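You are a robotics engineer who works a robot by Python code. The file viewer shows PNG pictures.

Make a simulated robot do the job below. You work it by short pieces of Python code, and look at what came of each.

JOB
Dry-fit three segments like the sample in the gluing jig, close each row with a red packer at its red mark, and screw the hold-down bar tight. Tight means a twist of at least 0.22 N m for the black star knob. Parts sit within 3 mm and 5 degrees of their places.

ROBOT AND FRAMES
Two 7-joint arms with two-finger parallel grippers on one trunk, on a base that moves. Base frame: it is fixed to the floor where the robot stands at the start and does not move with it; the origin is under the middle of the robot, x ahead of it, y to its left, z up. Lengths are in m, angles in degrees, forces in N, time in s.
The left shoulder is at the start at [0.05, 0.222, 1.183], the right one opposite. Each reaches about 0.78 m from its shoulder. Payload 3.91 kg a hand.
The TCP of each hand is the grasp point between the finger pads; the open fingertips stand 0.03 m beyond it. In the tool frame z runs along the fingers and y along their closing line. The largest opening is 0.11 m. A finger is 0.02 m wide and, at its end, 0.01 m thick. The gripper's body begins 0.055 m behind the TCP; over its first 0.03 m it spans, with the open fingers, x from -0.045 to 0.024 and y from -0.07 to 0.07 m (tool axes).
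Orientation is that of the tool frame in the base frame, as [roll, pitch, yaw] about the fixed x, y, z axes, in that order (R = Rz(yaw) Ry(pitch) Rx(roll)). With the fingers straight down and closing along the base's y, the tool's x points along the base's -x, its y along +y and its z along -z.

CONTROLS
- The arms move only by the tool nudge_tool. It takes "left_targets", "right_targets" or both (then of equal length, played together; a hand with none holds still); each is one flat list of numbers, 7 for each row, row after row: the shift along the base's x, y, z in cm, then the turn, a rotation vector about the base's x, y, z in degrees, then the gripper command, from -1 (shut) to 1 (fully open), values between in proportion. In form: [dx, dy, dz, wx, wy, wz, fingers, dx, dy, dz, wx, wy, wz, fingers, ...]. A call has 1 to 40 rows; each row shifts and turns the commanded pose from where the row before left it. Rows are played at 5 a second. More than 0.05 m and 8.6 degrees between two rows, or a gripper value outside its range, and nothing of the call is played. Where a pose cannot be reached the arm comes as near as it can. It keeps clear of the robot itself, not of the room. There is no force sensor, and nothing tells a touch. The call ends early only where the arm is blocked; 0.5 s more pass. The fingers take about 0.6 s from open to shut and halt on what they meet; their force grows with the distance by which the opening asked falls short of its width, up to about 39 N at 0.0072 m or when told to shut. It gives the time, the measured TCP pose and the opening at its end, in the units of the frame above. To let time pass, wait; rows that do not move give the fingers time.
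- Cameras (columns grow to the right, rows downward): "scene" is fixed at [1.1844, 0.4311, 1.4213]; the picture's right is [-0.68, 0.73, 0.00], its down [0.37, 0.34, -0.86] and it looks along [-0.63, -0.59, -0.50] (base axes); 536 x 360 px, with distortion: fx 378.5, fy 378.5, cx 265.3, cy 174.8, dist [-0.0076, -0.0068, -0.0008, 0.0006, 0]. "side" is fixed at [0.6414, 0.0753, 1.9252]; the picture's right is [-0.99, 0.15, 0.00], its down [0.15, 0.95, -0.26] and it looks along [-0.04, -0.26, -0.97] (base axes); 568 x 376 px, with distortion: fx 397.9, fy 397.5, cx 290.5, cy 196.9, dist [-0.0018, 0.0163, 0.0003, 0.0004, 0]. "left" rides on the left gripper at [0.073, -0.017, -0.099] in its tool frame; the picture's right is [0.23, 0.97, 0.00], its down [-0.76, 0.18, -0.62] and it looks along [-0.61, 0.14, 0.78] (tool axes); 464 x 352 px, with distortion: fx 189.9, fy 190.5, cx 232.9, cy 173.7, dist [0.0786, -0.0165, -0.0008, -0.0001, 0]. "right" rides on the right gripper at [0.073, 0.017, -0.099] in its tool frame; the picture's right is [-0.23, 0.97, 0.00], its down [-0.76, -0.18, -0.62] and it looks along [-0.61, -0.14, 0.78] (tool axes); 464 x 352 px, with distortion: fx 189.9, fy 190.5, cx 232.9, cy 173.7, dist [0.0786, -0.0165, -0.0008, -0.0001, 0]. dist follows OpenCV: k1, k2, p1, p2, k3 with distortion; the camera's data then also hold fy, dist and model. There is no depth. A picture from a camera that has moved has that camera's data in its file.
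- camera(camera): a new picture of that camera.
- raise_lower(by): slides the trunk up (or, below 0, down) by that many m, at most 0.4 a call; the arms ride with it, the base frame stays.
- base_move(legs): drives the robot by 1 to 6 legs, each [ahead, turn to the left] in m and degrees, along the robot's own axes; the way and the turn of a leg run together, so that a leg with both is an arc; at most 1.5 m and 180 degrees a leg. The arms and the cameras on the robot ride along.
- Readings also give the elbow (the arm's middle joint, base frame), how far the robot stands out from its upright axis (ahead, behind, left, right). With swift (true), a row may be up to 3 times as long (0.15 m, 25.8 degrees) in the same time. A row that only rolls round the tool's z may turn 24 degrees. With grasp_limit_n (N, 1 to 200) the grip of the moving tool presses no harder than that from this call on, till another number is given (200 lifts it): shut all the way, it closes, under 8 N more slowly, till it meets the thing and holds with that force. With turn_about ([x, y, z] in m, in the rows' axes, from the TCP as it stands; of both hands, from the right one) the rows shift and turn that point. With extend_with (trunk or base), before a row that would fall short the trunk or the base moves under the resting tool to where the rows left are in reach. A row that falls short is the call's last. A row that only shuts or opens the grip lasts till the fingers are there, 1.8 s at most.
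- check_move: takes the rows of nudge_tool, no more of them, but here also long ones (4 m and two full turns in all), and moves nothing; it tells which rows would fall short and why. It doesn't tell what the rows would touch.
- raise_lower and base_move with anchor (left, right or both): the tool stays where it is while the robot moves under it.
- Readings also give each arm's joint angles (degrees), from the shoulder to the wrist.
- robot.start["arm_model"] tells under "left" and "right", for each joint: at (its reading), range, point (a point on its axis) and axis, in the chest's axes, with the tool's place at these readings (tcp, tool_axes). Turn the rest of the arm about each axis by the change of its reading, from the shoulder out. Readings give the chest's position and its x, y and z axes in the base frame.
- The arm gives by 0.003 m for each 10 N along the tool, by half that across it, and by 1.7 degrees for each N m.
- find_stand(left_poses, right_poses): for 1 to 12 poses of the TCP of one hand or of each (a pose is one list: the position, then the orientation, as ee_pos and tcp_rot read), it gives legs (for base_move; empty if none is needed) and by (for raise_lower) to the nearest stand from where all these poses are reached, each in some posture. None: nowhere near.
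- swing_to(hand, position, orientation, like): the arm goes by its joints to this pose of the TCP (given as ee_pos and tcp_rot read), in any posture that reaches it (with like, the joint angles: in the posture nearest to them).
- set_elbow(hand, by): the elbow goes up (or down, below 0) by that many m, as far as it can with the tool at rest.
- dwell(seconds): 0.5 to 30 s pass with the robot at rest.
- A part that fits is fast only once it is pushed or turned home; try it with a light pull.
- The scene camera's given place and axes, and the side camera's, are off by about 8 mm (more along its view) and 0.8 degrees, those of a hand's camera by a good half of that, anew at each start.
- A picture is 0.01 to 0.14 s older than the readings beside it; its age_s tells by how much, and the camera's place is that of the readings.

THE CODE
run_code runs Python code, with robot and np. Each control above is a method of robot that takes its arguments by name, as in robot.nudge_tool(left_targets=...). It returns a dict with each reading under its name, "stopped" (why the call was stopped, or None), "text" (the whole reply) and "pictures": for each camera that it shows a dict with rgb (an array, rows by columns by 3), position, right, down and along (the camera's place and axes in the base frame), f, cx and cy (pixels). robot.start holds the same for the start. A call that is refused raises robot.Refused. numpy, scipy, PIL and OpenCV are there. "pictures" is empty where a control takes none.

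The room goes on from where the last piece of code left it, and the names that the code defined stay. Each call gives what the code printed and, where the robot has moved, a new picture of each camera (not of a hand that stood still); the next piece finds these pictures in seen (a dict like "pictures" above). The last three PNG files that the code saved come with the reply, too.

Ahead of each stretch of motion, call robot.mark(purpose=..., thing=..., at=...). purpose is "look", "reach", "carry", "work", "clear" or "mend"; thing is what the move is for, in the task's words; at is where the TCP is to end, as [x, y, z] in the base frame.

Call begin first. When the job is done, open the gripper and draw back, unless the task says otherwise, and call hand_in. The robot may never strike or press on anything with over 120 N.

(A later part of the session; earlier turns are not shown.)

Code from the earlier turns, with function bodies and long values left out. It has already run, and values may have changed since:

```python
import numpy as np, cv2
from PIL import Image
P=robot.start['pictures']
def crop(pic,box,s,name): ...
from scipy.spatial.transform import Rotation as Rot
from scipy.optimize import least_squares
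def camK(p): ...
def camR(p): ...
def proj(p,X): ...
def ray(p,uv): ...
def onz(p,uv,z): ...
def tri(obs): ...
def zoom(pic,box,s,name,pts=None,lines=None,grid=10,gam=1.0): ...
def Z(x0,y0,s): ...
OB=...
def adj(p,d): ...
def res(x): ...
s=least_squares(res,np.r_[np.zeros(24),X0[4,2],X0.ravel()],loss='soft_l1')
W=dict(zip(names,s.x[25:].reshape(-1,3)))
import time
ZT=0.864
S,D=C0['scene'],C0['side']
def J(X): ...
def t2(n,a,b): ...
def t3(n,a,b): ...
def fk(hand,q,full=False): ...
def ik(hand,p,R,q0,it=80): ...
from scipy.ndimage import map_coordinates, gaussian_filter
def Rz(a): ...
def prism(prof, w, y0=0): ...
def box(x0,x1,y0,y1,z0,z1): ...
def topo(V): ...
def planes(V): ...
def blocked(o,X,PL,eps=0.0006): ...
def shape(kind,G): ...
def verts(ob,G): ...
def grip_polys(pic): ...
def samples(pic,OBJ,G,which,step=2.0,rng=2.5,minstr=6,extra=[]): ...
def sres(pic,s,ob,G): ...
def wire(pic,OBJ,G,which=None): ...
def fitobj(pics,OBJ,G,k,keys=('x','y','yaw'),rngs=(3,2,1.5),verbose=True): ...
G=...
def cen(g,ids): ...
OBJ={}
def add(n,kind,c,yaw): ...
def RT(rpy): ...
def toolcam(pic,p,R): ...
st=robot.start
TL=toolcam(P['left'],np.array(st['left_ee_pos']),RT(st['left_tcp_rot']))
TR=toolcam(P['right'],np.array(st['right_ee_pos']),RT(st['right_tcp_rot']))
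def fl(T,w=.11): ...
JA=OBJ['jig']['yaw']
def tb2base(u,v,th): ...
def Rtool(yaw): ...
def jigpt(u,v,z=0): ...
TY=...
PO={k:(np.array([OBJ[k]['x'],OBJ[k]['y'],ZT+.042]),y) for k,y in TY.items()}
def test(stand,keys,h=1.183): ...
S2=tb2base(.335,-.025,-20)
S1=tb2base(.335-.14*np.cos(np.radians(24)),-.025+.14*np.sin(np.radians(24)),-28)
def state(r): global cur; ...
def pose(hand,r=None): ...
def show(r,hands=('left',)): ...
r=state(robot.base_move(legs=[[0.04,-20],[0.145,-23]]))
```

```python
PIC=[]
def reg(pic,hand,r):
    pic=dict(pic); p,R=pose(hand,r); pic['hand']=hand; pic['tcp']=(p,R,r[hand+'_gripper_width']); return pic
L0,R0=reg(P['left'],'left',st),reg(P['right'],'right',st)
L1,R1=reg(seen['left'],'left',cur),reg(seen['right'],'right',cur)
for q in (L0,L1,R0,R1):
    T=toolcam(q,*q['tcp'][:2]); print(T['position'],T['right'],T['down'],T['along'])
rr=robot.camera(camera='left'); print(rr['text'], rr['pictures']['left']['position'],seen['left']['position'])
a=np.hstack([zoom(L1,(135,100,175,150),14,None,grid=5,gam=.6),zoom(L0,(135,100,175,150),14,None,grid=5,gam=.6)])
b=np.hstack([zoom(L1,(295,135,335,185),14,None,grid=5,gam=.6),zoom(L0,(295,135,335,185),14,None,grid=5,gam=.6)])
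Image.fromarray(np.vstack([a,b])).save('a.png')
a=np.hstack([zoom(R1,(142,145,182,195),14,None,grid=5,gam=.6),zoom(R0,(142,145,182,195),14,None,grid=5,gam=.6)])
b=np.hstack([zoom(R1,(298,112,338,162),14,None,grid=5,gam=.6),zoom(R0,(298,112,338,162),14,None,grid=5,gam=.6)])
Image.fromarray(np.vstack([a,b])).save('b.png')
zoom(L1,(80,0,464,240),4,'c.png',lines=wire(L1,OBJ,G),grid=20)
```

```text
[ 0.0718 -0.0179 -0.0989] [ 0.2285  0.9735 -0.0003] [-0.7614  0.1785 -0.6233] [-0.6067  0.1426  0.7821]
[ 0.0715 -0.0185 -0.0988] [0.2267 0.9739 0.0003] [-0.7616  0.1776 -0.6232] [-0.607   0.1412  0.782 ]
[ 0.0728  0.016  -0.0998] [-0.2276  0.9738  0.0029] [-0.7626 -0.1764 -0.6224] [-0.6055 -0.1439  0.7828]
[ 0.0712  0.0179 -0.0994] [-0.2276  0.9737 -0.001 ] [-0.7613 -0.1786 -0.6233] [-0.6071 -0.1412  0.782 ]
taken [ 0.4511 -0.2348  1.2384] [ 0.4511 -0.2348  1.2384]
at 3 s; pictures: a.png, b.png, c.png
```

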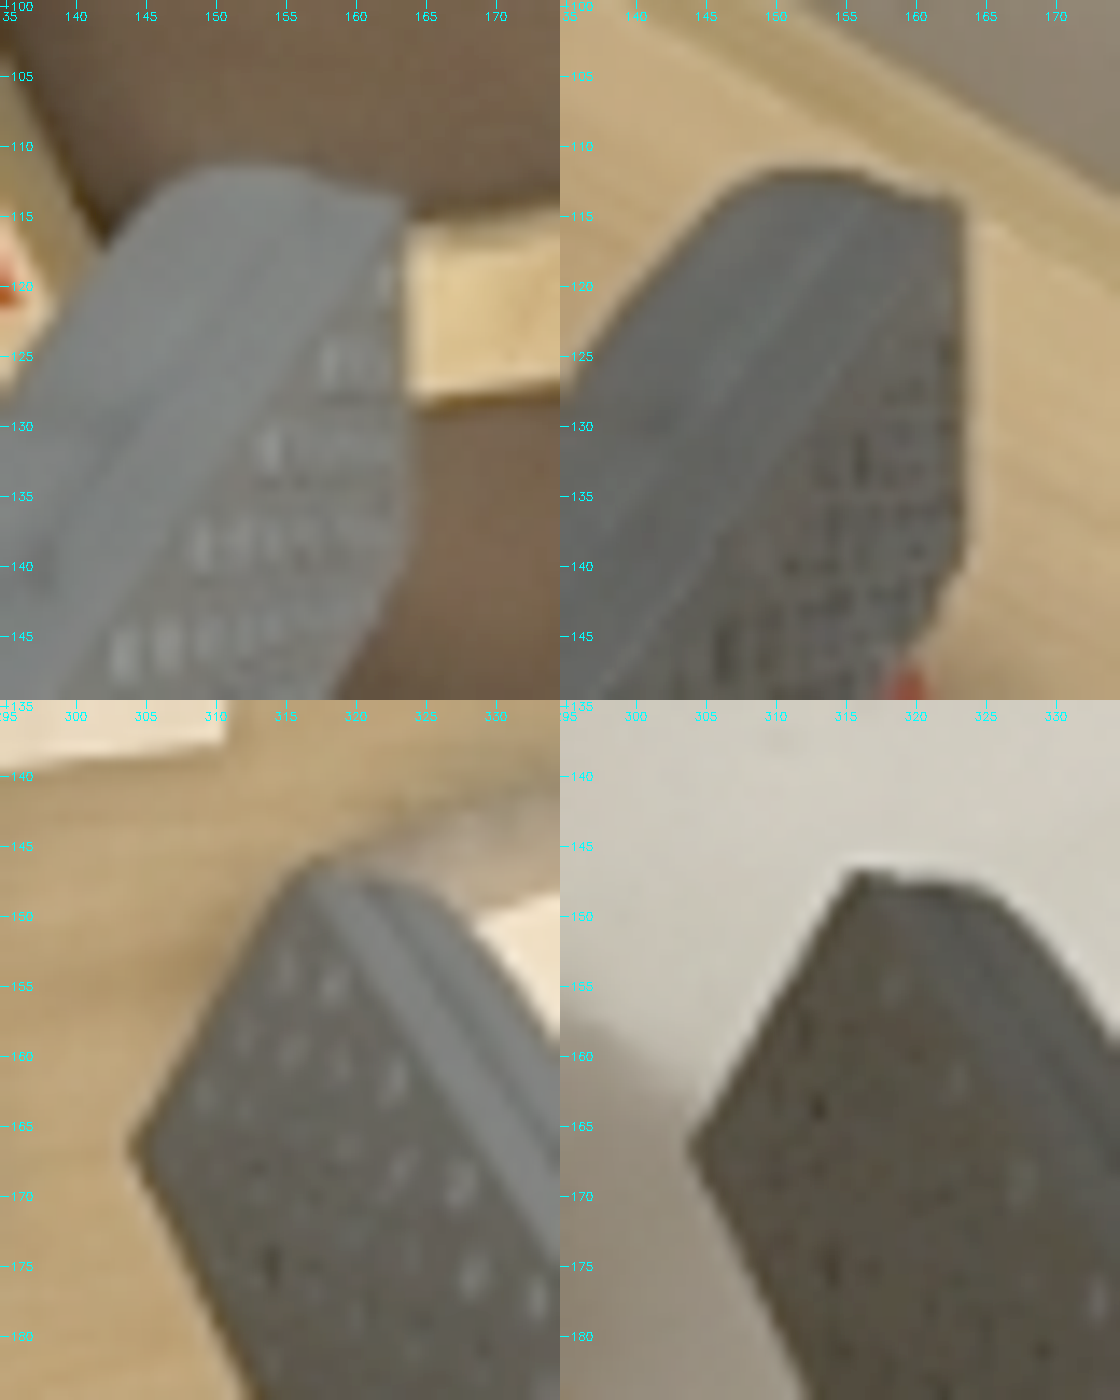

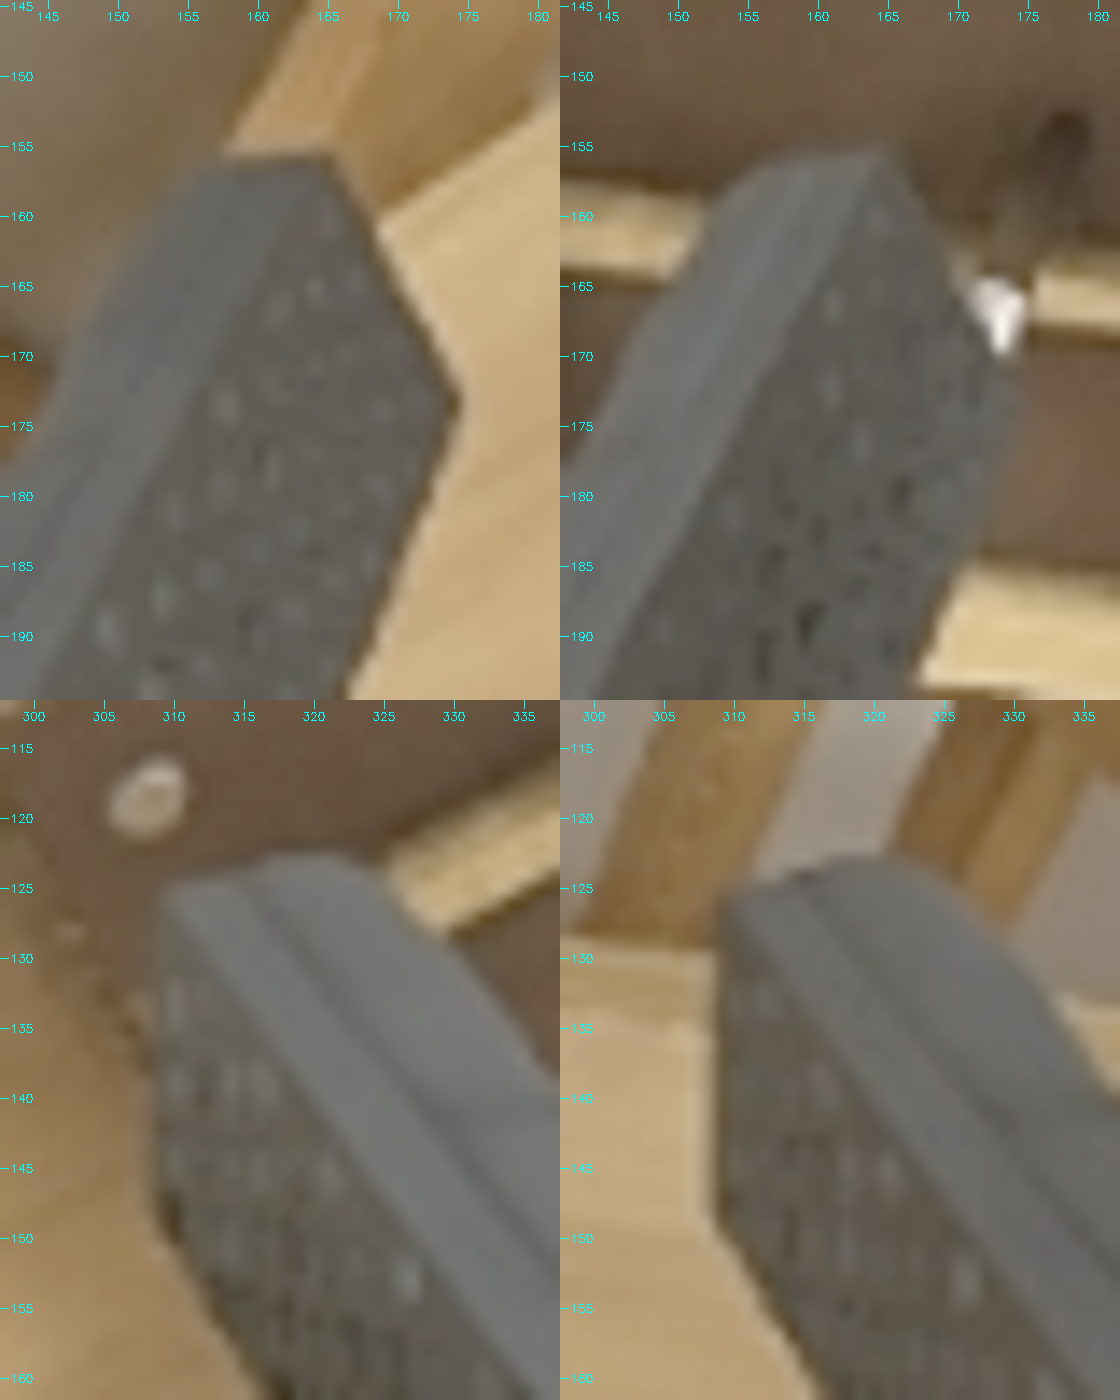

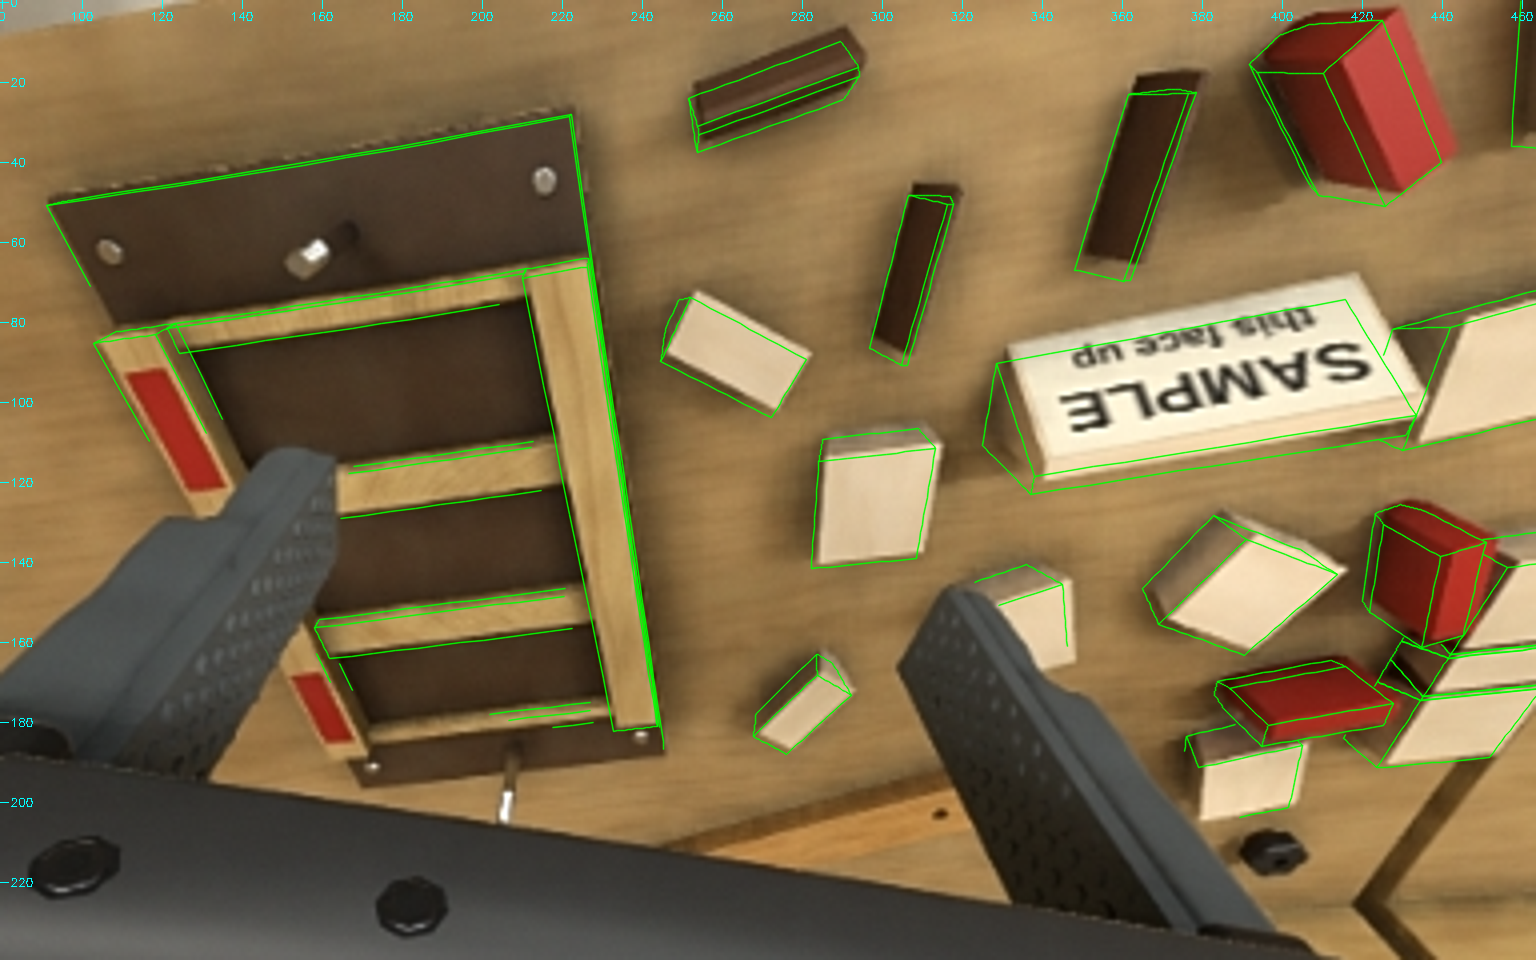

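```python
src2=r'''
def orth(M): U,_,Vt=np.linalg.svd(M); return U@Vt
NOM={'left':(np.array([.0722,-.0175,-.0992]),orth(np.array([[.2276,.9738,0],[-.7615,.178,-.6232],[-.6069,.1418,.782]]).T)),
     'right':(np.array([.0722,.0175,-.0992]),orth(np.array([[-.2276,.9738,0],[-.7615,-.178,-.6232],[-.6069,-.1418,.782]]).T))}
def rv(v): return Rot.from_rotvec(v).as_matrix()
def mkpic(pic,cam,r,objs=None):
    d=dict(raw=pic,cam=cam,d=np.zeros(6))
    d['flt']=[gaussian_filter(pic['rgb'][...,c].astype(float),.5) for c in range(3)]
    if cam in NOM:
        p,R=pose(cam,r); t,M=NOM[cam]; R2=camR(pic)@M.T; p2=pic['position']-R2@t
        d['tool']=((p+p2)/2,orth(R+R2)); d['w']=r[cam+'_gripper_width']; d['src']=(p,R,p2,R2)
    d['objs']=dict(objs if objs is not None else NOW)   # name -> instance key
    return d
def toolof(d,dd=None):
    dd=d['d'] if dd is None else dd; p,R=d['tool']; return p+dd[:3],rv(dd[3:])@R
def camof(d,cal=None,dd=None):
    cal=CAL[d['cam']] if cal is None else cal
    q=dict(d['raw']); q['flt']=d['flt']; q['mask']=d.get('mask')
    if d['cam'] in NOM:
        p,R=toolof(d,dd); t,M=NOM[d['cam']]
        q['position']=p+R@(t+cal[:3]); Rc=R@rv(cal[3:])@M; q['tcp']=(p,R,d['w'])
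    else:
        q['position']=d['raw']['position']+cal[:3]; Rc=rv(cal[3:])@camR(d['raw'])
    q['right'],q['down'],q['along']=Rc.T; q['Rc']=Rc
    return q
def camR(p):
    if 'Rc' in p: return p['Rc']
    return orth(np.array([p['right'],p['down'],p['along']]).T)
def tcam(hand,cal):
    q=dict(P[hand]); t,M=NOM[hand]; q['position']=t+cal[:3]; q['Rc']=rv(cal[3:])@M; return q
def scene_of(d): return {i:INST[i] for i in d['objs'].values()}
def bundle(pics,gkeys,rng=2,iters=3,skip=('sign',),fixcal=False,gs=.001):
    idx={};n=0
    def reg_(k,m):
        nonlocal n
        if k not in idx: idx[k]=np.arange(n,n+m); n+=m
    for c in CAL: reg_(c,6)
    reg_('G',len(gkeys)); blocks=[]
    for j,d in enumerate(pics):
        sc=scene_of(d)
        ss=samples(camof(d),sc,G,[i for i in sc if i not in skip],rng=rng,step=3)
        if d['cam'] in NOM: reg_(('p',j),6)
        for s in ss: reg_(('o',s['k']),3); blocks.append((j,s))
    for it in range(iters):
        Hm=np.zeros((n,n));b=np.zeros(n);tot=0;cnt=0
        def acc(I,Jm,r,w=None):
            w=np.ones(len(r)) if w is None else w
            Hm[np.ix_(I,I)]+=Jm.T@(Jm*w[:,None]); b[I]+=Jm.T@(r*w)
        E6=np.eye(6)*1e-5
        cams={}
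        for j,d in enumerate(pics):
            cams[j]=[camof(d)]+[camof(d,cal=CAL[d['cam']]+e) for e in E6]+([camof(d,dd=d['d']+e) for e in E6] if d['cam'] in NOM else [])
        vc={}
        for j,s in blocks:
            d=pics[j];ob=INST[s['k']]
            if s['k'] not in vc:
                vc[s['k']]=np.array([verts(ob,G)]+[verts(dict(ob,**{q:ob[q]+1e-5}),G) for q in ('x','y','yaw')]+[verts(ob,dict(G,**{q:G[q]+1e-5})) for q in gkeys])
            V=vc[s['k']]; A=V[:,s['vi'],s['a']];B=V[:,s['vi'],s['b']]; X=A+(B-A)*s['t'][None,:,None]
            f=lambda uv:((uv-s['m'])*s['nr']).sum(-1)*s['w']
            ro=f(proj(cams[j][0],X.reshape(-1,3)).reshape(len(X),-1,2)); r0=ro[0]
            rc=np.array([f(proj(c,X[0])) for c in cams[j][1:]])
            Jm=(np.vstack([rc,ro[1:]])-r0).T/1e-5
            I=np.r_[idx[d['cam']],idx.get(('p',j),[]),idx[('o',s['k'])],idx['G']].astype(int)
            w=1/(1+(r0/.5)**2)/.7**2; acc(I,Jm,r0,w); tot+=(np.minimum(r0**2,1)).sum();cnt+=len(r0)
        for c in CAL:
            sg=np.r_[[.005]*3,[np.radians(.5)]*3]*(.65 if c in NOM else 1); acc(idx[c],np.diag(1/sg),CAL[c]/sg)
            if fixcal: Hm[idx[c],idx[c]]+=1e14
        for h,w_,pts in TIPS:
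            X=np.array([[sx*.01,sy*w_/2,.03] for sy in(-1,1) for sx in (1,-1)])
            ok=np.array([q is not None for q in pts]); m=np.array([q for q in pts if q is not None])
            f=lambda cal:(proj(tcam(h,cal),X[ok])-m).ravel()/.3
            r0=f(CAL[h]); acc(idx[h],np.array([(f(CAL[h]+e)-r0)/1e-5 for e in E6]).T,r0)
        for j,d in enumerate(pics):
            if ('p',j) in idx:
                sg=np.r_[[d.get('sp',.0005)]*3,[np.radians(.1)]*3]; acc(idx[('p',j)],np.diag(1/sg),d['d']/sg)
        acc(idx['G'],np.eye(len(gkeys))/gs,np.array([G[q]-G0[q] for q in gkeys])/gs*np.array([q!='zt' for q in gkeys]))
        Hm[np.diag_indices(n)]+=1e-1
        for k,I in idx.items():
            if k[0]=='o' and isinstance(k,tuple): Hm[I[:2],I[:2]]+=1/.005**2
        x=-np.linalg.solve(Hm,b)
        for k,I in idx.items():
            if k in CAL: CAL[k]=CAL[k]+x[I]
            elif k=='G':
                for q,v in zip(gkeys,x[I]): G[q]+=float(v)
            elif k[0]=='p': pics[k[1]]['d']=pics[k[1]]['d']+x[I]
            else:
                for q,v in zip(('x','y','yaw'),x[I]): INST[k[1]][q]+=float(v)
    Cv=np.sqrt(np.diag(np.linalg.inv(Hm)))
    print('rms',round(np.sqrt(tot/cnt),3),cnt)
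    return {k:Cv[I] for k,I in idx.items()}
def report(cv=None):
    for c in CAL: print(c,np.round(CAL[c][:3]*1000,2),np.round(np.degrees(CAL[c][3:]),2), '' if cv is None else (np.round(cv[c][:3]*1000,2),np.round(np.degrees(cv[c][3:]),2)))
    print({q:round(v*1000,2) for q,v in G.items()})
    for h,w_,pts in TIPS:
        X=np.array([[sx*.01,sy*w_/2,.03] for sy in(-1,1) for sx in (1,-1)])
        print(h,w_,[None if q is None else np.round(u-q,1).tolist() for u,q in zip(proj(tcam(h,CAL[h]),X),pts)])
'''
exec(src2)
INST=OBJ; NOW={k:k for k in OBJ}; G0=dict(G)
CAL={'scene':s.x[0:6].copy(),'side':s.x[6:12].copy(),'left':np.zeros(6),'right':np.zeros(6)}
TIPS=[('left',.11,[(163.5,113.7),(163.6,140.),(315.4,146.4),(303.5,166.6)]),('right',.11,[(164.8,155.2),(174.6,173.3),(308.5,125.2),(308.2,148.7)])]
for h,w_,pts in TIPS:
    X=np.array([[sx*.01,sy*w_/2,.03] for sy in(-1,1) for sx in (1,-1)])
    r_=least_squares(lambda c:np.r_[(proj(tcam(h,c),X)-pts).ravel()/.3,c[:3]/.003,c[3:]/np.radians(.3)],np.zeros(6),x_scale=1e-3); CAL[h]=r_.x; print(h,r_.x[:3]*1000,np.degrees(r_.x[3:]),r_.fun[:8]*.3)
PICS=[mkpic(P[c],c,st) for c in ('scene','side','left','right')]+[mkpic(seen[c],c,cur) for c in ('left','right')]
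for d in PICS[2:]: print(d['cam'],(d['src'][2]-d['src'][0])*1000,np.degrees(Rot.from_matrix(d['src'][3]@d['src'][1].T).as_rotvec()))
t0=time.time()
bundle(PICS,['zt'],rng=4); bundle(PICS,['zt'],rng=3)
GK=['zt','H','w','uc','L','K','t','pt','ph','pw','bw','bl','bh','jh','jl','jf','jfh','jdh','jc','jp','jo','jv','ju']
bundle(PICS,GK,rng=2); cv=bundle(PICS,GK,rng=1.5); report(cv); print(time.time()-t0)
for d in PICS[2:]: print(d['cam'],d['d'][:3]*1000,np.degrees(d['d'][3:]))
c=camof(PICS[4]); zoom(c,(80,0,464,240),4,'c.png',lines=wire(c,OBJ,G),grid=20)
c=camof(PICS[5]); zoom(c,(280,10,464,210),5,'b.png',lines=wire(c,OBJ,G),grid=20)
```

```text
left [-4.2198 -3.6231  4.6599] [-0.0208 -0.1359  0.2905] [ 0.0079 -0.1109  0.1422  0.0576  0.128  -0.4316 -0.3451  0.5415]
right [ 6.1683 -0.9855  1.6159] [ 0.1491  0.0036 -0.1389] [-0.2899 -0.5823  0.4781  0.6765  0.0688 -0.303  -0.2374  0.2524]
left [ 0.3472 -0.2745 -0.2984] [0.0189 0.0033 0.0531]
right [-0.8004 -1.7158  0.4849] [-0.1494  0.0998 -0.0028]
left [-0.1985 -1.2617 -0.4062] [-0.0133  0.0093 -0.0463]
right [ 1.0376 -0.3678  0.2052] [ 0.0268 -0.0481 -0.0056]
rms 0.538 3535
rms 0.472 3552
rms 0.371 3483
rms 0.342 3467
scene [6.11 1.97 0.46] [-0.52 -0.38 -0.07] (array([1.72, 1.43, 1.42]), array([0.07, 0.07, 0.09]))
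side [ 0.1  -3.05 -6.95] [-0.12 -0.01 -0.16] (array([3.09, 2.63, 1.67]), array([0.15, 0.16, 0.08]))
left [-3.67 -3.51  4.77] [ 0.03 -0.36  0.29] (array([0.29, 0.27, 0.28]), array([0.08, 0.11, 0.08]))
right [ 5.61 -0.51  1.58] [ 0.28  0.19 -0.04] (array([0.33, 0.36, 0.33]), array([0.1 , 0.13, 0.09]))
{'zt': 859.99, 'H': 27.27, 'w': 55.92, 'uc': 7.58, 'L': 51.9, 'K': 26.18, 't': 2.84, 'pt': 15.88, 'pc': 3.0, 'ph': 44.15, 'pch': 10.0, 'pw': 55.57, 'bw': 43.89, 'bl': 319.98, 'bh': 18.69, 'jh': 18.85, 'jl': 152.19, 'jf': 100.55, 'jfh': 15.76, 'jdh': 6.5, 'jc': 58.81, 'jp': 79.46, 'jo': 118.5, 'jv': 100.56, 'ju': 163.01}
left 0.11 [[0.1, -0.1], [0.2, -0.0], [0.1, -0.4], [-0.4, 0.5]]
right 0.11 [[-0.4, -0.6], [0.4, 0.7], [0.1, -0.4], [-0.1, 0.3]]
3.061845302581787
left [ 0.0593 -0.1736  0.4012] [-0.1222 -0.0609 -0.0436]
right [-0.0267  0.418  -0.1933] [0.0719 0.0454 0.088 ]
left [-0.1264  0.1997  0.0299] [ 0.107  -0.0429  0.0649]
right [ 0.0257 -0.4354 -0.1597] [-0.0713  0.0284 -0.1069]
at 3 s; pictures: c.png, b.png
```

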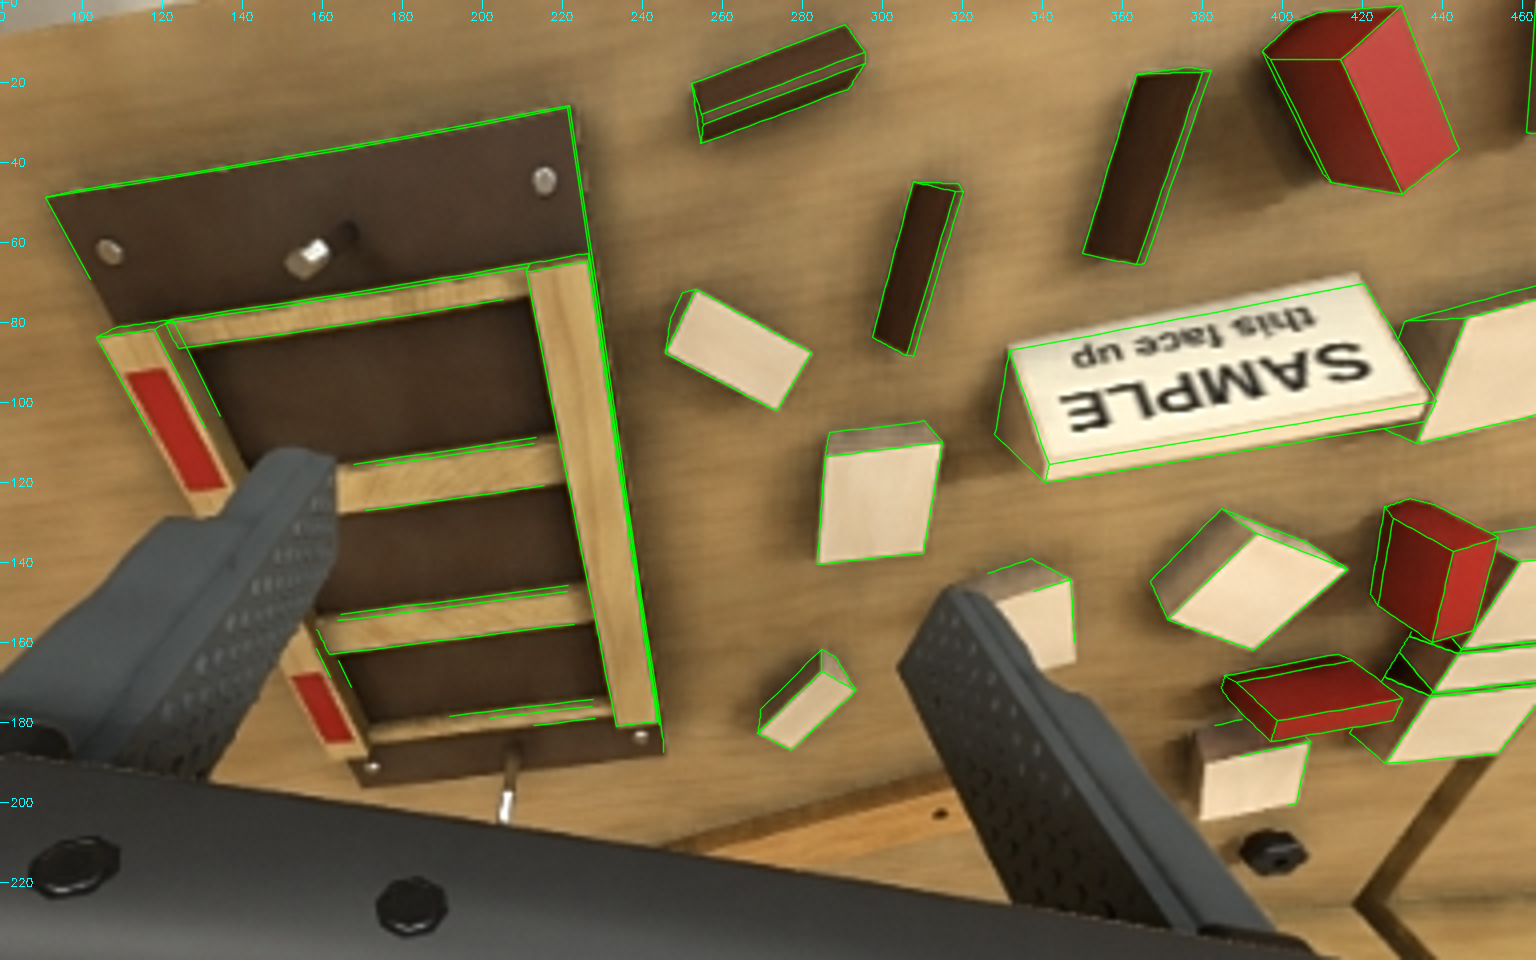

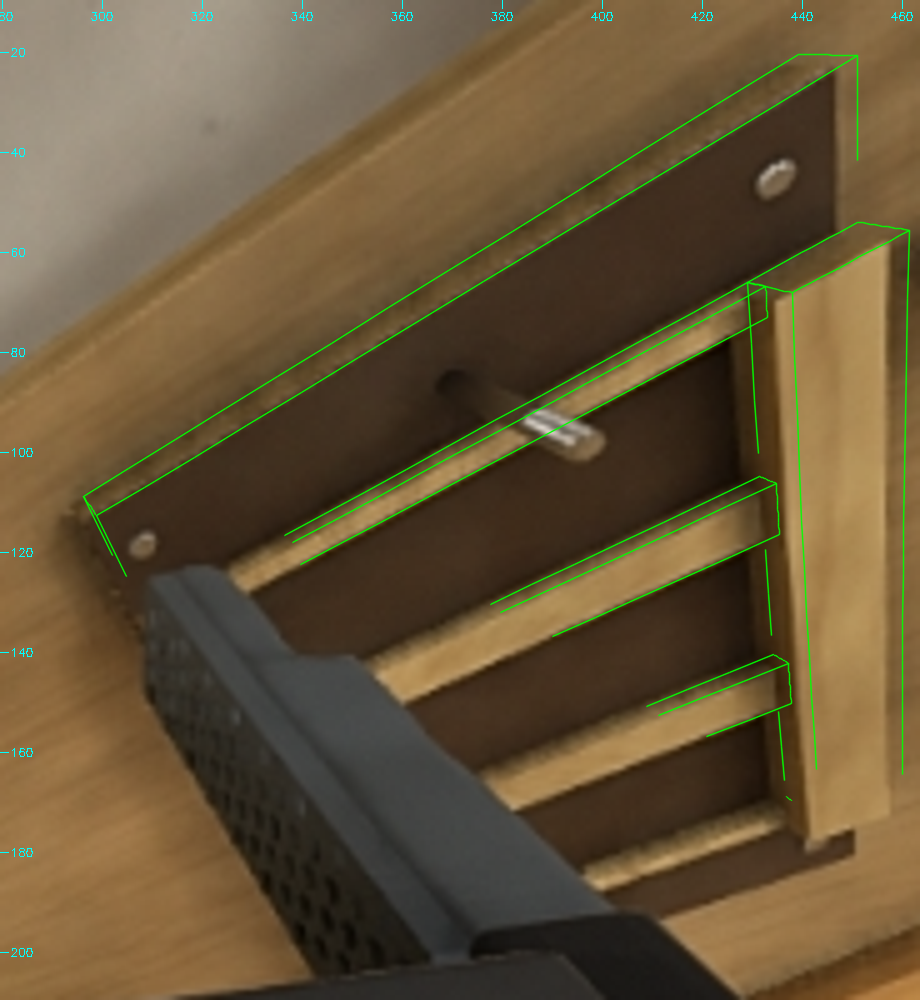

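```python
src2=src2.replace("    for it in range(iters):\n","    for j,d in enumerate(pics):\n        for k in d.get('pts',{}): reg_(('x',k),3)\n    for it in range(iters):\n",1)
src2=src2.replace("        for c in CAL:\n            sg=","""        for j,d in enumerate(pics):
            for k,uv in d.get('pts',{}).items():
                ro=(proj(cams[j][0],PT[k]+np.vstack([np.zeros(3),np.eye(3)*1e-5]))-uv)/.25; rc=np.array([(proj(c,PT[k])[0]-uv)/.25 for c in cams[j][1:]])
                acc(np.r_[idx[d['cam']],idx.get(('p',j),[]),idx[('x',k)]].astype(int),(np.vstack([rc,ro[1:]])-ro[0]).T/1e-5,ro[0])
        for c in CAL:
            sg=""",1)
src2=src2.replace("            elif k[0]=='p':","            elif k[0]=='x': PT[k[1]]=PT[k[1]]+x[I]\n            elif k[0]=='p':",1)
src2=src2.replace("ss=samples(camof(d),sc,G,[i for i in sc if i not in skip],rng=rng,step=3)","ss=[] if d.get('noedge') else samples(camof(d),sc,G,[i for i in sc if i not in skip],rng=rng,step=3)")
exec(src2)
PT={k:W[k].copy() for k in ('s1','s2','s3','s4','stud1','stud2','barh','kn1','kn2')}
for d,c in zip(PICS[:2],('scene','side')): d['pts']={k:OB[k][c] for k in PT}
PICS[3]['pts']={k:OB[k]['right'] for k in ('s3','s4')}
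z1,z2=Z(80,0,4),Z(280,10,5)
PICS[4]['pts']=dict(s3=z1(110,251),s4=z1(545,180),s1=z1(372,767),s2=z1(641,736),stud2=z1(302,264),barh=z1(940,814))
PICS[5]['pts']=dict(s3=z2(143,545),s4=z2(776,178),stud2=z2(586,444))
PICS[5]['noedge']=True
G.update(G0)
for i in range(2): bundle(PICS,['zt'],rng=3)
PICS[5]['noedge']=False
bundle(PICS,GK,rng=2); cv=bundle(PICS,GK,rng=1.5); report(cv)
for d in PICS[2:]: print(d['cam'],d['d'][:3]*1000,np.degrees(d['d'][3:]))
for d in PICS: print(d['cam'],{k:np.round(proj(camof(d),PT[k])[0]-uv,1).tolist() for k,uv in d.get('pts',{}).items()})
def JJ(X): o=INST['jig']; return np.round(1000*Rz(o['yaw']).T@(np.array(X)-[o['x'],o['y'],G['zt']]),1)
print({k:JJ(X).tolist() for k,X in PT.items()},INST['jig'])
c=camof(PICS[5]); zoom(c,(280,10,464,210),5,'b.png',lines=wire(c,OBJ,G),grid=20)
```

```text
rms 0.494 3332
rms 0.478 3303
rms 0.376 3498
rms 0.341 3496
scene [6.85 4.51 0.61] [-0.55 -0.44  0.01] (array([1.67, 1.36, 1.38]), array([0.06, 0.06, 0.08]))
side [-1.25  0.53 -7.5 ] [-0.29 -0.11 -0.17] (array([2.73, 2.39, 1.59]), array([0.13, 0.14, 0.08]))
left [-3.84 -3.58  4.77] [ 0.01 -0.3   0.28] (array([0.28, 0.27, 0.27]), array([0.08, 0.11, 0.08]))
right [ 5.06 -0.95  0.99] [ 0.14  0.49 -0.11] (array([0.31, 0.34, 0.31]), array([0.1 , 0.12, 0.09]))
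{'zt': 858.31, 'H': 27.34, 'w': 56.08, 'uc': 7.61, 'L': 52.04, 'K': 26.23, 't': 2.87, 'pt': 15.9, 'pc': 3.0, 'ph': 44.31, 'pch': 10.0, 'pw': 55.7, 'bw': 44.02, 'bl': 319.96, 'bh': 18.52, 'jh': 18.89, 'jl': 152.78, 'jf': 100.74, 'jfh': 16.0, 'jdh': 6.16, 'jc': 58.85, 'jp': 79.74, 'jo': 118.95, 'jv': 100.69, 'ju': 163.64}
left 0.11 [[0.1, -0.1], [0.2, 0.0], [0.1, -0.4], [-0.4, 0.5]]
right 0.11 [[-0.3, -0.6], [0.4, 0.8], [0.0, -0.4], [-0.2, 0.3]]
left [-0.0854 -0.0345  0.3087] [-0.0829 -0.0297 -0.0559]
right [0.013  0.0613 0.0069] [0.0056 0.0093 0.0337]
left [-0.2118 -0.2379 -0.1047] [ 0.0541 -0.0294  0.0759]
right [ 0.2216  0.1607 -0.1367] [ 0.0455  0.0185 -0.0576]
scene {'s1': [-0.0, 0.1], 's2': [0.1, 0.1], 's3': [-0.1, -0.1], 's4': [0.0, 0.2], 'stud1': [-0.5, -0.1], 'stud2': [-0.1, 0.1], 'barh': [0.0, 0.0], 'kn1': [-0.1, -0.0], 'kn2': [0.0, 0.0]}
side {'s1': [0.1, -0.1], 's2': [-0.0, -0.0], 's3': [-0.1, -0.1], 's4': [0.0, -0.0], 'stud1': [0.4, 0.3], 'stud2': [-0.2, 0.6], 'barh': [0.0, 0.0], 'kn1': [0.1, 0.1], 'kn2': [-0.0, -0.0]}
left {}
right {'s3': [-0.1, -0.0], 's4': [0.1, -0.0]}
left {'s3': [0.0, 0.1], 's4': [-0.2, 0.1], 's1': [0.1, 0.0], 's2': [-0.0, 0.1], 'stud2': [-0.4, 0.0], 'barh': [-0.0, 0.1]}
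right {'s3': [0.0, -0.2], 's4': [0.1, -0.0], 'stud2': [0.1, 0.0]}
{'s1': [144.2, -86.9, 18.9], 's2': [144.2, 88.4, 18.6], 's3': [-144.3, -88.0, 18.3], 's4': [-144.4, 88.1, 19.2], 'stud1': [139.1, 8.7, 83.8], 'stud2': [-138.8, 8.5, 81.8], 'barh': [243.0, 279.2, 19.1], 'kn1': [303.3, 358.1, 21.5], 'kn2': [321.0, 507.2, 20.9]} {'kind': 'jig', 'x': 0.5704147003269717, 'y': -0.41576935888122313, 'yaw': -21.415560923300873}
at 3 s; pictures: b.png
```

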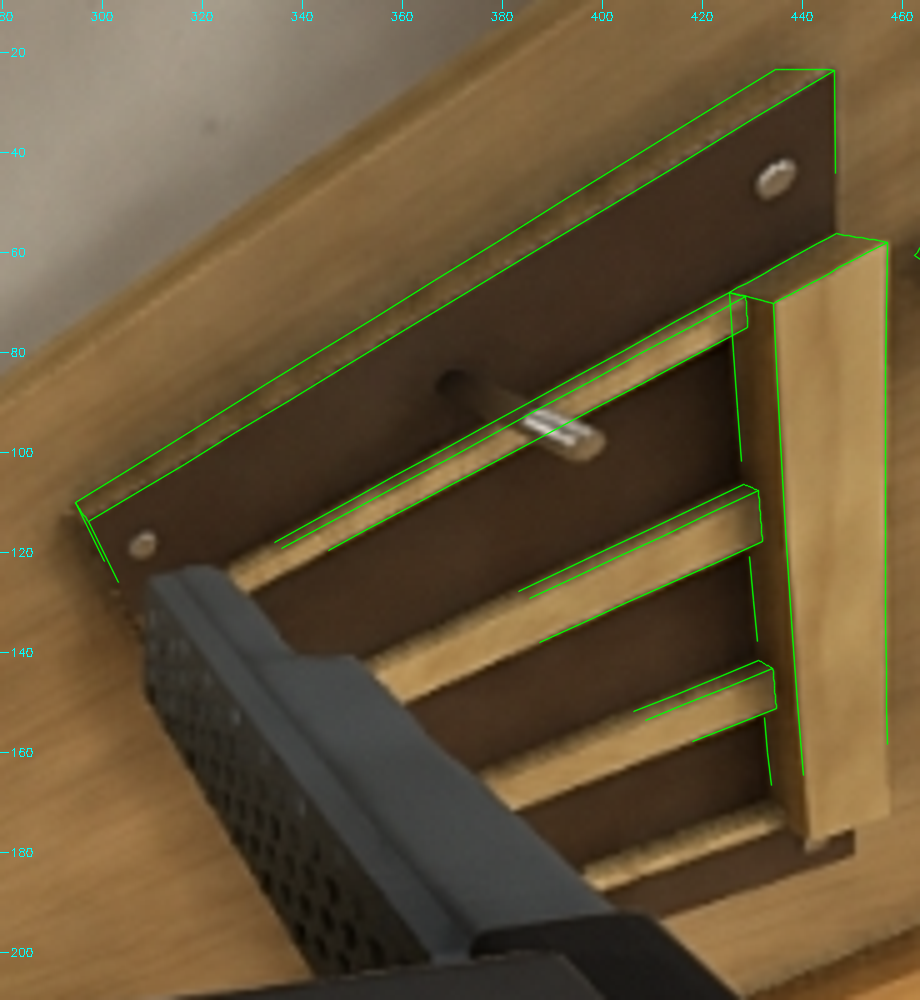

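```python
src3=r'''
def yawof(R): return float(np.degrees(np.arctan2(R[1,0],R[0,0])))
def wrap(a): return (a+180)%360-180
def gcmd(w): return float(np.clip(2*w/.11-1,-1,1))
def plan(hand,wps,acc=.55,om=40.):
    """wps: dicts p, dyaw-target 'yaw' (unwrapped from CMD yaw), w, v (speed on the leg to it), r (blend radius at it)"""
    c=CMD[hand]; K=[np.r_[c['p'],c['yaw'],c['w']]]; Vs=[];Rs=[0]
    for w in wps:
        K.append(np.r_[w.get('p',K[-1][:3]),w.get('yaw',K[-1][3]),w.get('w',K[-1][4])]); Vs.append(w.get('v',.21)); Rs.append(w.get('r',0))
    K=np.array(K); Ls=np.maximum(np.linalg.norm(np.diff(K[:,:3],axis=0),axis=1),1e-6); D=[K[0]];VV=[Vs[0]]
    def line(a,b,v):
        n=max(2,int(np.linalg.norm(b[:3]-a[:3])/.001+abs(b[3]-a[3])))
        for t in np.linspace(0,1,n+1)[1:]: D.append(a+(b-a)*t);VV.append(v)
    a=K[0]
    for i in range(1,len(K)):
        if i<len(K)-1 and Rs[i]>0:
            r1=min(Rs[i],Ls[i-1]*(.5 if i>1 and Rs[i-1]>0 else .9)); r2=min(Rs[i],Ls[i]*(.5 if i<len(K)-2 and Rs[i+1]>0 else .9))
            b=K[i]+(K[i-1]-K[i])*r1/Ls[i-1]; e=K[i]+(K[i+1]-K[i])*r2/Ls[i]; line(a,b,Vs[i-1])
            for t in np.linspace(0,1,41)[1:]: D.append((1-t)**2*b+2*t*(1-t)*K[i]+t*t*e); VV.append(Vs[i-1]*(1-t)+Vs[i]*t)
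            a=e
        else: line(a,K[i],Vs[i-1]); a=K[i]
    D=np.array(D);VV=np.array(VV); dp=np.linalg.norm(np.diff(D[:,:3],axis=0),axis=1); dy=np.abs(np.diff(D[:,3]))
    ds=np.maximum(np.maximum(dp,dy/om*.21),1e-7); v=np.r_[0,np.minimum(.21,VV[1:]*ds/np.maximum(dp,1e-9))]; v[-1]=0
    for i in range(1,len(v)): v[i]=min(v[i],np.sqrt(v[i-1]**2+2*acc*ds[i-1]))
    for i in range(len(v)-2,-1,-1): v[i]=min(v[i],np.sqrt(v[i+1]**2+2*acc*.6*ds[i]))
    T=np.r_[0,np.cumsum(2*ds/np.maximum(v[1:]+v[:-1],1e-6))]; N=max(1,int(np.ceil(T[-1]/.2)))
    ts=np.linspace(0,T[-1],N+1)
    return np.array([np.interp(ts,T,D[:,k]) for k in range(5)]).T,D
def rows_of(Q,tilt=None):
    d=np.diff(Q,axis=0); R=np.c_[d[:,:3]*100,np.zeros((len(d),2)),d[:,3],[gcmd(w) for w in Q[1:,4]]]
    if tilt is not None: R[:,3:5]+=np.array(tilt)/len(R)
    return R
def finger_pts(w):
    pts=[]
    for s in (-1,1):
        for x in (-.0103,0,.0103):
            for z in np.arange(.03,-.045,-.006):
                for t in (0,.005,.010 if z>.005 else .016): pts.append([x,s*(w/2+t),z])
    for x in np.linspace(-.045,.024,6):
        for y in np.linspace(-.07,.07,11): pts.append([x,y,-.055])
    return np.array(pts)
def clearance(D,ignore=(),held=None,every=4):
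    PL={k:[planes(V) for V in verts(INST[i],G)] for k,i in NOW.items() if k not in ignore}
    for k in ('stud1','stud2'): X=PT[k]; PL[k]=[planes(box(X[0]-.005,X[0]+.005,X[1]-.005,X[1]+.005,G['zt'],X[2]+.001))]
    for k in ('kn1','kn2'):
        if k not in ignore: X=PT[k]; PL[k]=[planes(box(X[0]-.02,X[0]+.02,X[1]-.02,X[1]+.02,G['zt'],X[2]+.001))]
    X=np.vstack([(finger_pts(q[4]) if held is None else np.vstack([finger_pts(held[1]),held[0]]))@Rtool(q[3]).T+q[:3] for q in np.vstack([D[::every],D[-1:]])])
    out={k:min(float((X@N[:,:3].T-N[:,3]).max(1).min()) for N in Ns) for k,Ns in PL.items()}; out['table']=float(X[:,2].min()-G['zt'])
    return {k:round(v*1000,1) for k,v in sorted(out.items(),key=lambda kv:kv[1])[:4]}
def play(hand,Q,tilt=None,**kw):
    R=rows_of(Q,tilt)
    for i in range(0,len(R),40):
        r=state(robot.nudge_tool(**{hand+'_targets':[float(x) for x in R[i:i+40].ravel()]},**kw))
        if r['stopped']: print('STOPPED',r['text']); raise RuntimeError('stopped')
    CMD[hand].update(p=Q[-1,:3].copy(),yaw=float(Q[-1,3]),w=float(Q[-1,4]))
    p,Rm=pose(hand); c=CMD[hand]
    print(f"t={r['t']} {hand} rows={len(R)} p={p} rpy={r[hand+'_tcp_rot']} w={r[hand+'_gripper_width']} err mm={np.round((p-c['p'])*1000,1)} deg={np.round(np.degrees(Rot.from_matrix(Rm@Rtool(c['yaw']).T).as_rotvec()),2)} q={r[hand+'_joint angles']}")
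    return r
def near_yaw(hand,y,via=None):
    c=CMD[hand]['yaw']; return c+wrap(y-c) if via is None else c+via+wrap(y-c-via)
def snap(hand,keep=True):
    pic=robot.camera(camera=hand)['pictures'][hand]; d=mkpic(pic,hand,cur)
    if keep: PICS.append(d)
    return d
def view(d,name='a.png',box_=(60,0,420,240),s=4,lines=True,gam=.85):
    c=camof(d); zoom(c,box_,s,name,lines=wire(c,scene_of(d),G) if lines else None,grid=20,gam=gam)
def opos(k,h=0): o=INST[NOW[k]]; return np.array([o['x'],o['y'],G['zt']+h])
def jigpt(u,v,z=0): o=INST['jig']; return np.array([o['x'],o['y'],G['zt']+z])+Rz(o['yaw'])@[u,v,0]
'''
exec(src3)
CMD={h:dict(p=pose(h)[0],yaw=yawof(pose(h)[1]),w=.11) for h in ('left','right')}
k='w2'; y=near_yaw('left',INST[k]['yaw']); print(y)
hov=opos(k,.085)
Q,Dn=plan('left',[dict(p=hov+[0,0,.03],yaw=y,w=.074,r=.03),dict(p=hov)])
print(len(Q),clearance(Dn))
print(robot.check_move(left_targets=[float(x) for x in rows_of(Q).ravel()])['text'])
robot.mark(purpose='reach',thing='dark wedge of the first segment',at=list(map(float,opos(k,.04))))
r=play('left',Q); print(r['pictures'].keys())
d=snap('left'); view(d)
```

```text
236.70147271961298
17 {'D': 27.7, 'w2': 27.7, 'w1': 31.6, 'k1': 32.4}
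every row is in reach
t=6.7 left rows=16 p=[ 0.5747 -0.1654  0.9434] rpy=[179.8, -0.1, -123.2] w=0.0738 err mm=[ 1.7 -1.3  0.1] deg=[0.03 0.22 0.1 ] q=[100.7, 58.0, -112.9, 123.2, -92.7, 75.4, -15.8]
dict_keys([])
at 7 s; pictures: scene, left, side, a.png
```

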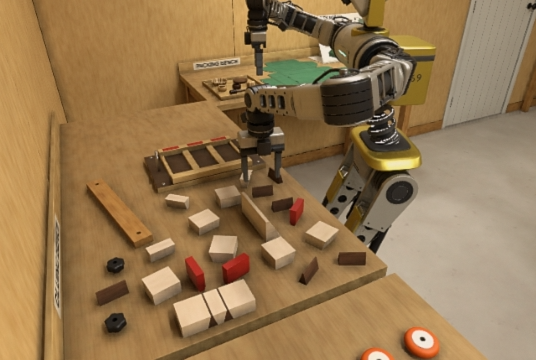

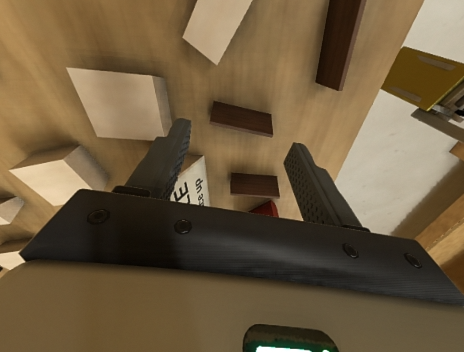

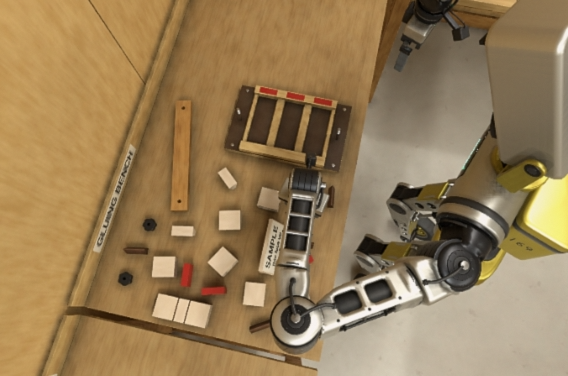

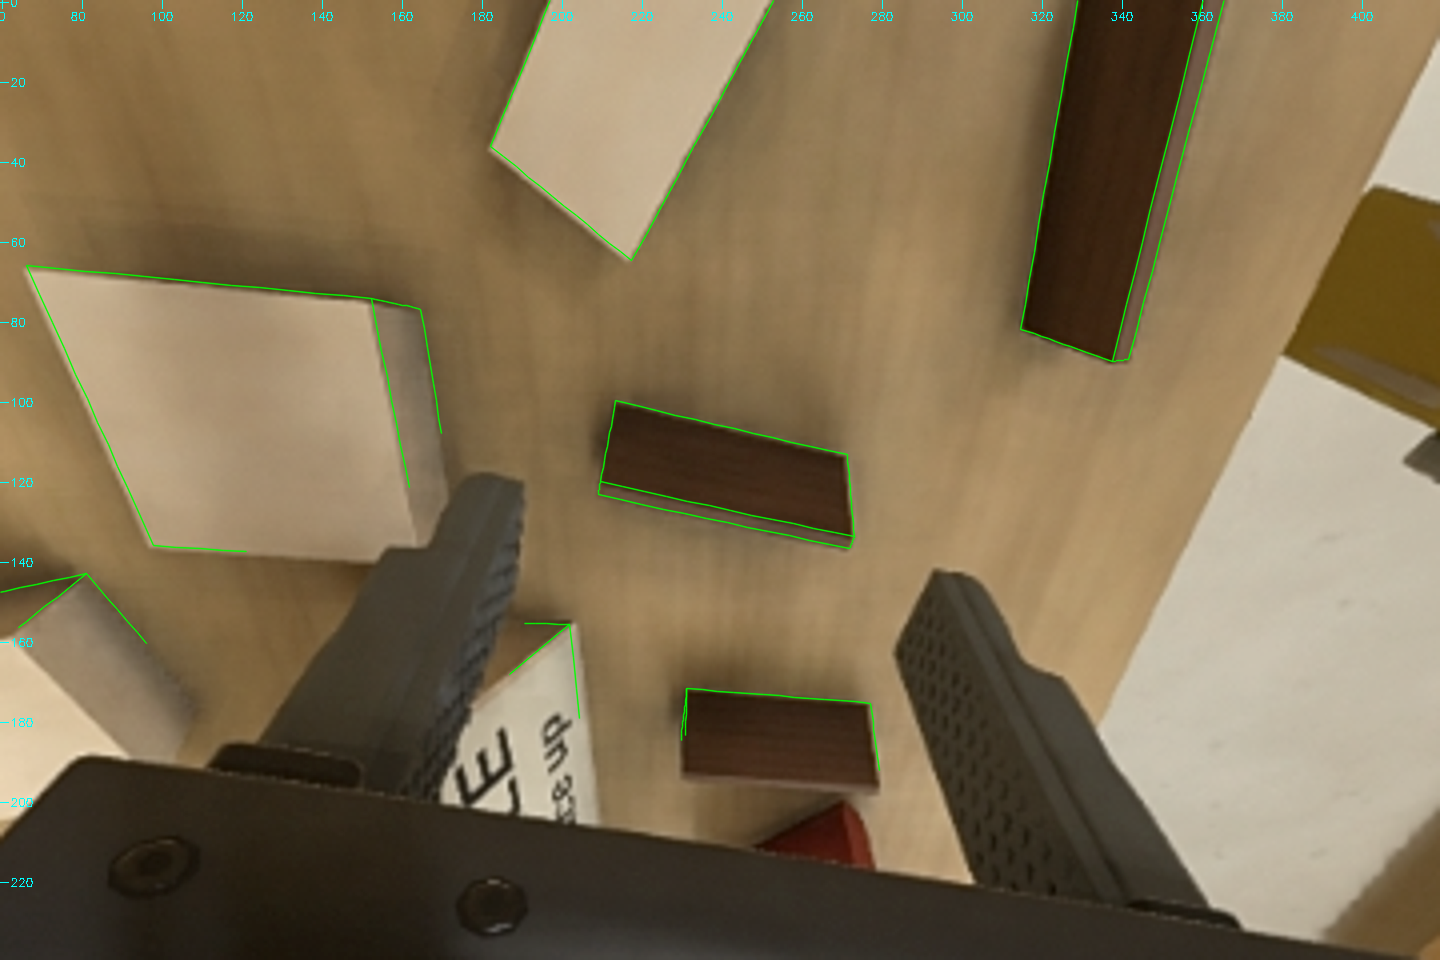

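```python
def grip_polys(pic):
    if 'tcp' not in pic: return []
    p,R,w=pic['tcp']; out=[]
    for s in (-1,1):
        out.append(box(-.0118,.0118,*sorted((s*(w/2-.0008),s*(w/2+.0125))),0.0,.032))
        out.append(box(-.0118,.0118,*sorted((s*(w/2-.0008),s*(w/2+.019))),-.06,0.006))
        out.append(box(-.016,.016,*sorted((s*(w/2-.003),s*(w/2+.022))),-.06,-.034))
    return [V@R.T+p for V in out]
MASK={}
for h,poly in dict(left=[(0,270),(18,245),(74,185),(420,236),(464,290),(464,352),(0,352)],right=[(0,300),(50,285),(84,237),(392,196),(445,255),(464,262),(464,352),(0,352)]).items():
    m=np.zeros((352,464),np.uint8); cv2.fillPoly(m,[np.array(poly,np.int32)],1); MASK[h]=m>0
_mk=mkpic
def mkpic(pic,cam,r,objs=None):
    d=_mk(pic,cam,r,objs); d['mask']=MASK.get(cam); return d
for q in PICS: q['mask']=MASK.get(q['cam'])
GK2=GK+['pc']
for i in range(2): cv=bundle(PICS,GK2,rng=1.5)
report(cv); print(d['d'][:3]*1000,np.degrees(d['d'][3:]), 'cam-src minus ee',(d['src'][2]-d['src'][0])*1000)
def intool(d,k):
    p,R=toolof(d); o=INST[NOW[k]]; z=G['zt']+o.get('dz',0)+(G['jh'] if o.get('inj') else 0)
    return np.round(R.T@(np.array([o['x'],o['y'],z])-p)*1000,1),round(wrap(o['yaw']-yawof(R)),2)
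print(intool(d,'w2'))
T=tcam('left',CAL['left']); X=np.array([[sx*.01,sy*.074/2,.03] for sy in(-1,1) for sx in (1,-1)])
zoom(camof(d),(165,90,315,175),9,'a.png',pts=proj(T,X),gam=.6)
```

```text
rms 0.331 4245
rms 0.326 4254
scene [6.98 4.04 1.12] [-0.54 -0.45  0.  ] (array([1.45, 1.23, 1.24]), array([0.06, 0.06, 0.07]))
side [-1.12  1.14 -7.6 ] [-0.33 -0.12 -0.19] (array([2.61, 2.33, 1.48]), array([0.13, 0.14, 0.07]))
left [-3.55 -3.56  4.9 ] [ 0.01 -0.41  0.29] (array([0.23, 0.23, 0.25]), array([0.07, 0.08, 0.07]))
right [ 5.11 -0.91  1.02] [ 0.13  0.46 -0.08] (array([0.29, 0.3 , 0.3 ]), array([0.09, 0.1 , 0.08]))
{'zt': 858.73, 'H': 27.42, 'w': 55.95, 'uc': 7.56, 'L': 51.95, 'K': 25.92, 't': 2.97, 'pt': 15.83, 'pc': 2.59, 'ph': 44.35, 'pch': 10.0, 'pw': 55.69, 'bw': 44.1, 'bl': 319.92, 'bh': 18.74, 'jh': 18.85, 'jl': 152.71, 'jf': 100.64, 'jfh': 16.04, 'jdh': 6.2, 'jc': 58.95, 'jp': 79.75, 'jo': 118.98, 'jv': 100.77, 'ju': 163.59}
left 0.11 [[0.0, -0.1], [0.2, 0.0], [0.1, -0.3], [-0.4, 0.5]]
right 0.11 [[-0.3, -0.6], [0.4, 0.8], [-0.0, -0.4], [-0.2, 0.2]]
[-0.1756 -0.259  -0.3907] [ 0.017  -0.0028  0.0153] cam-src minus ee [-0.3984 -1.9473  0.0923]
(array([-1.4,  1.9, 84.3]), -0.06)
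at 7 s; pictures: a.png
```

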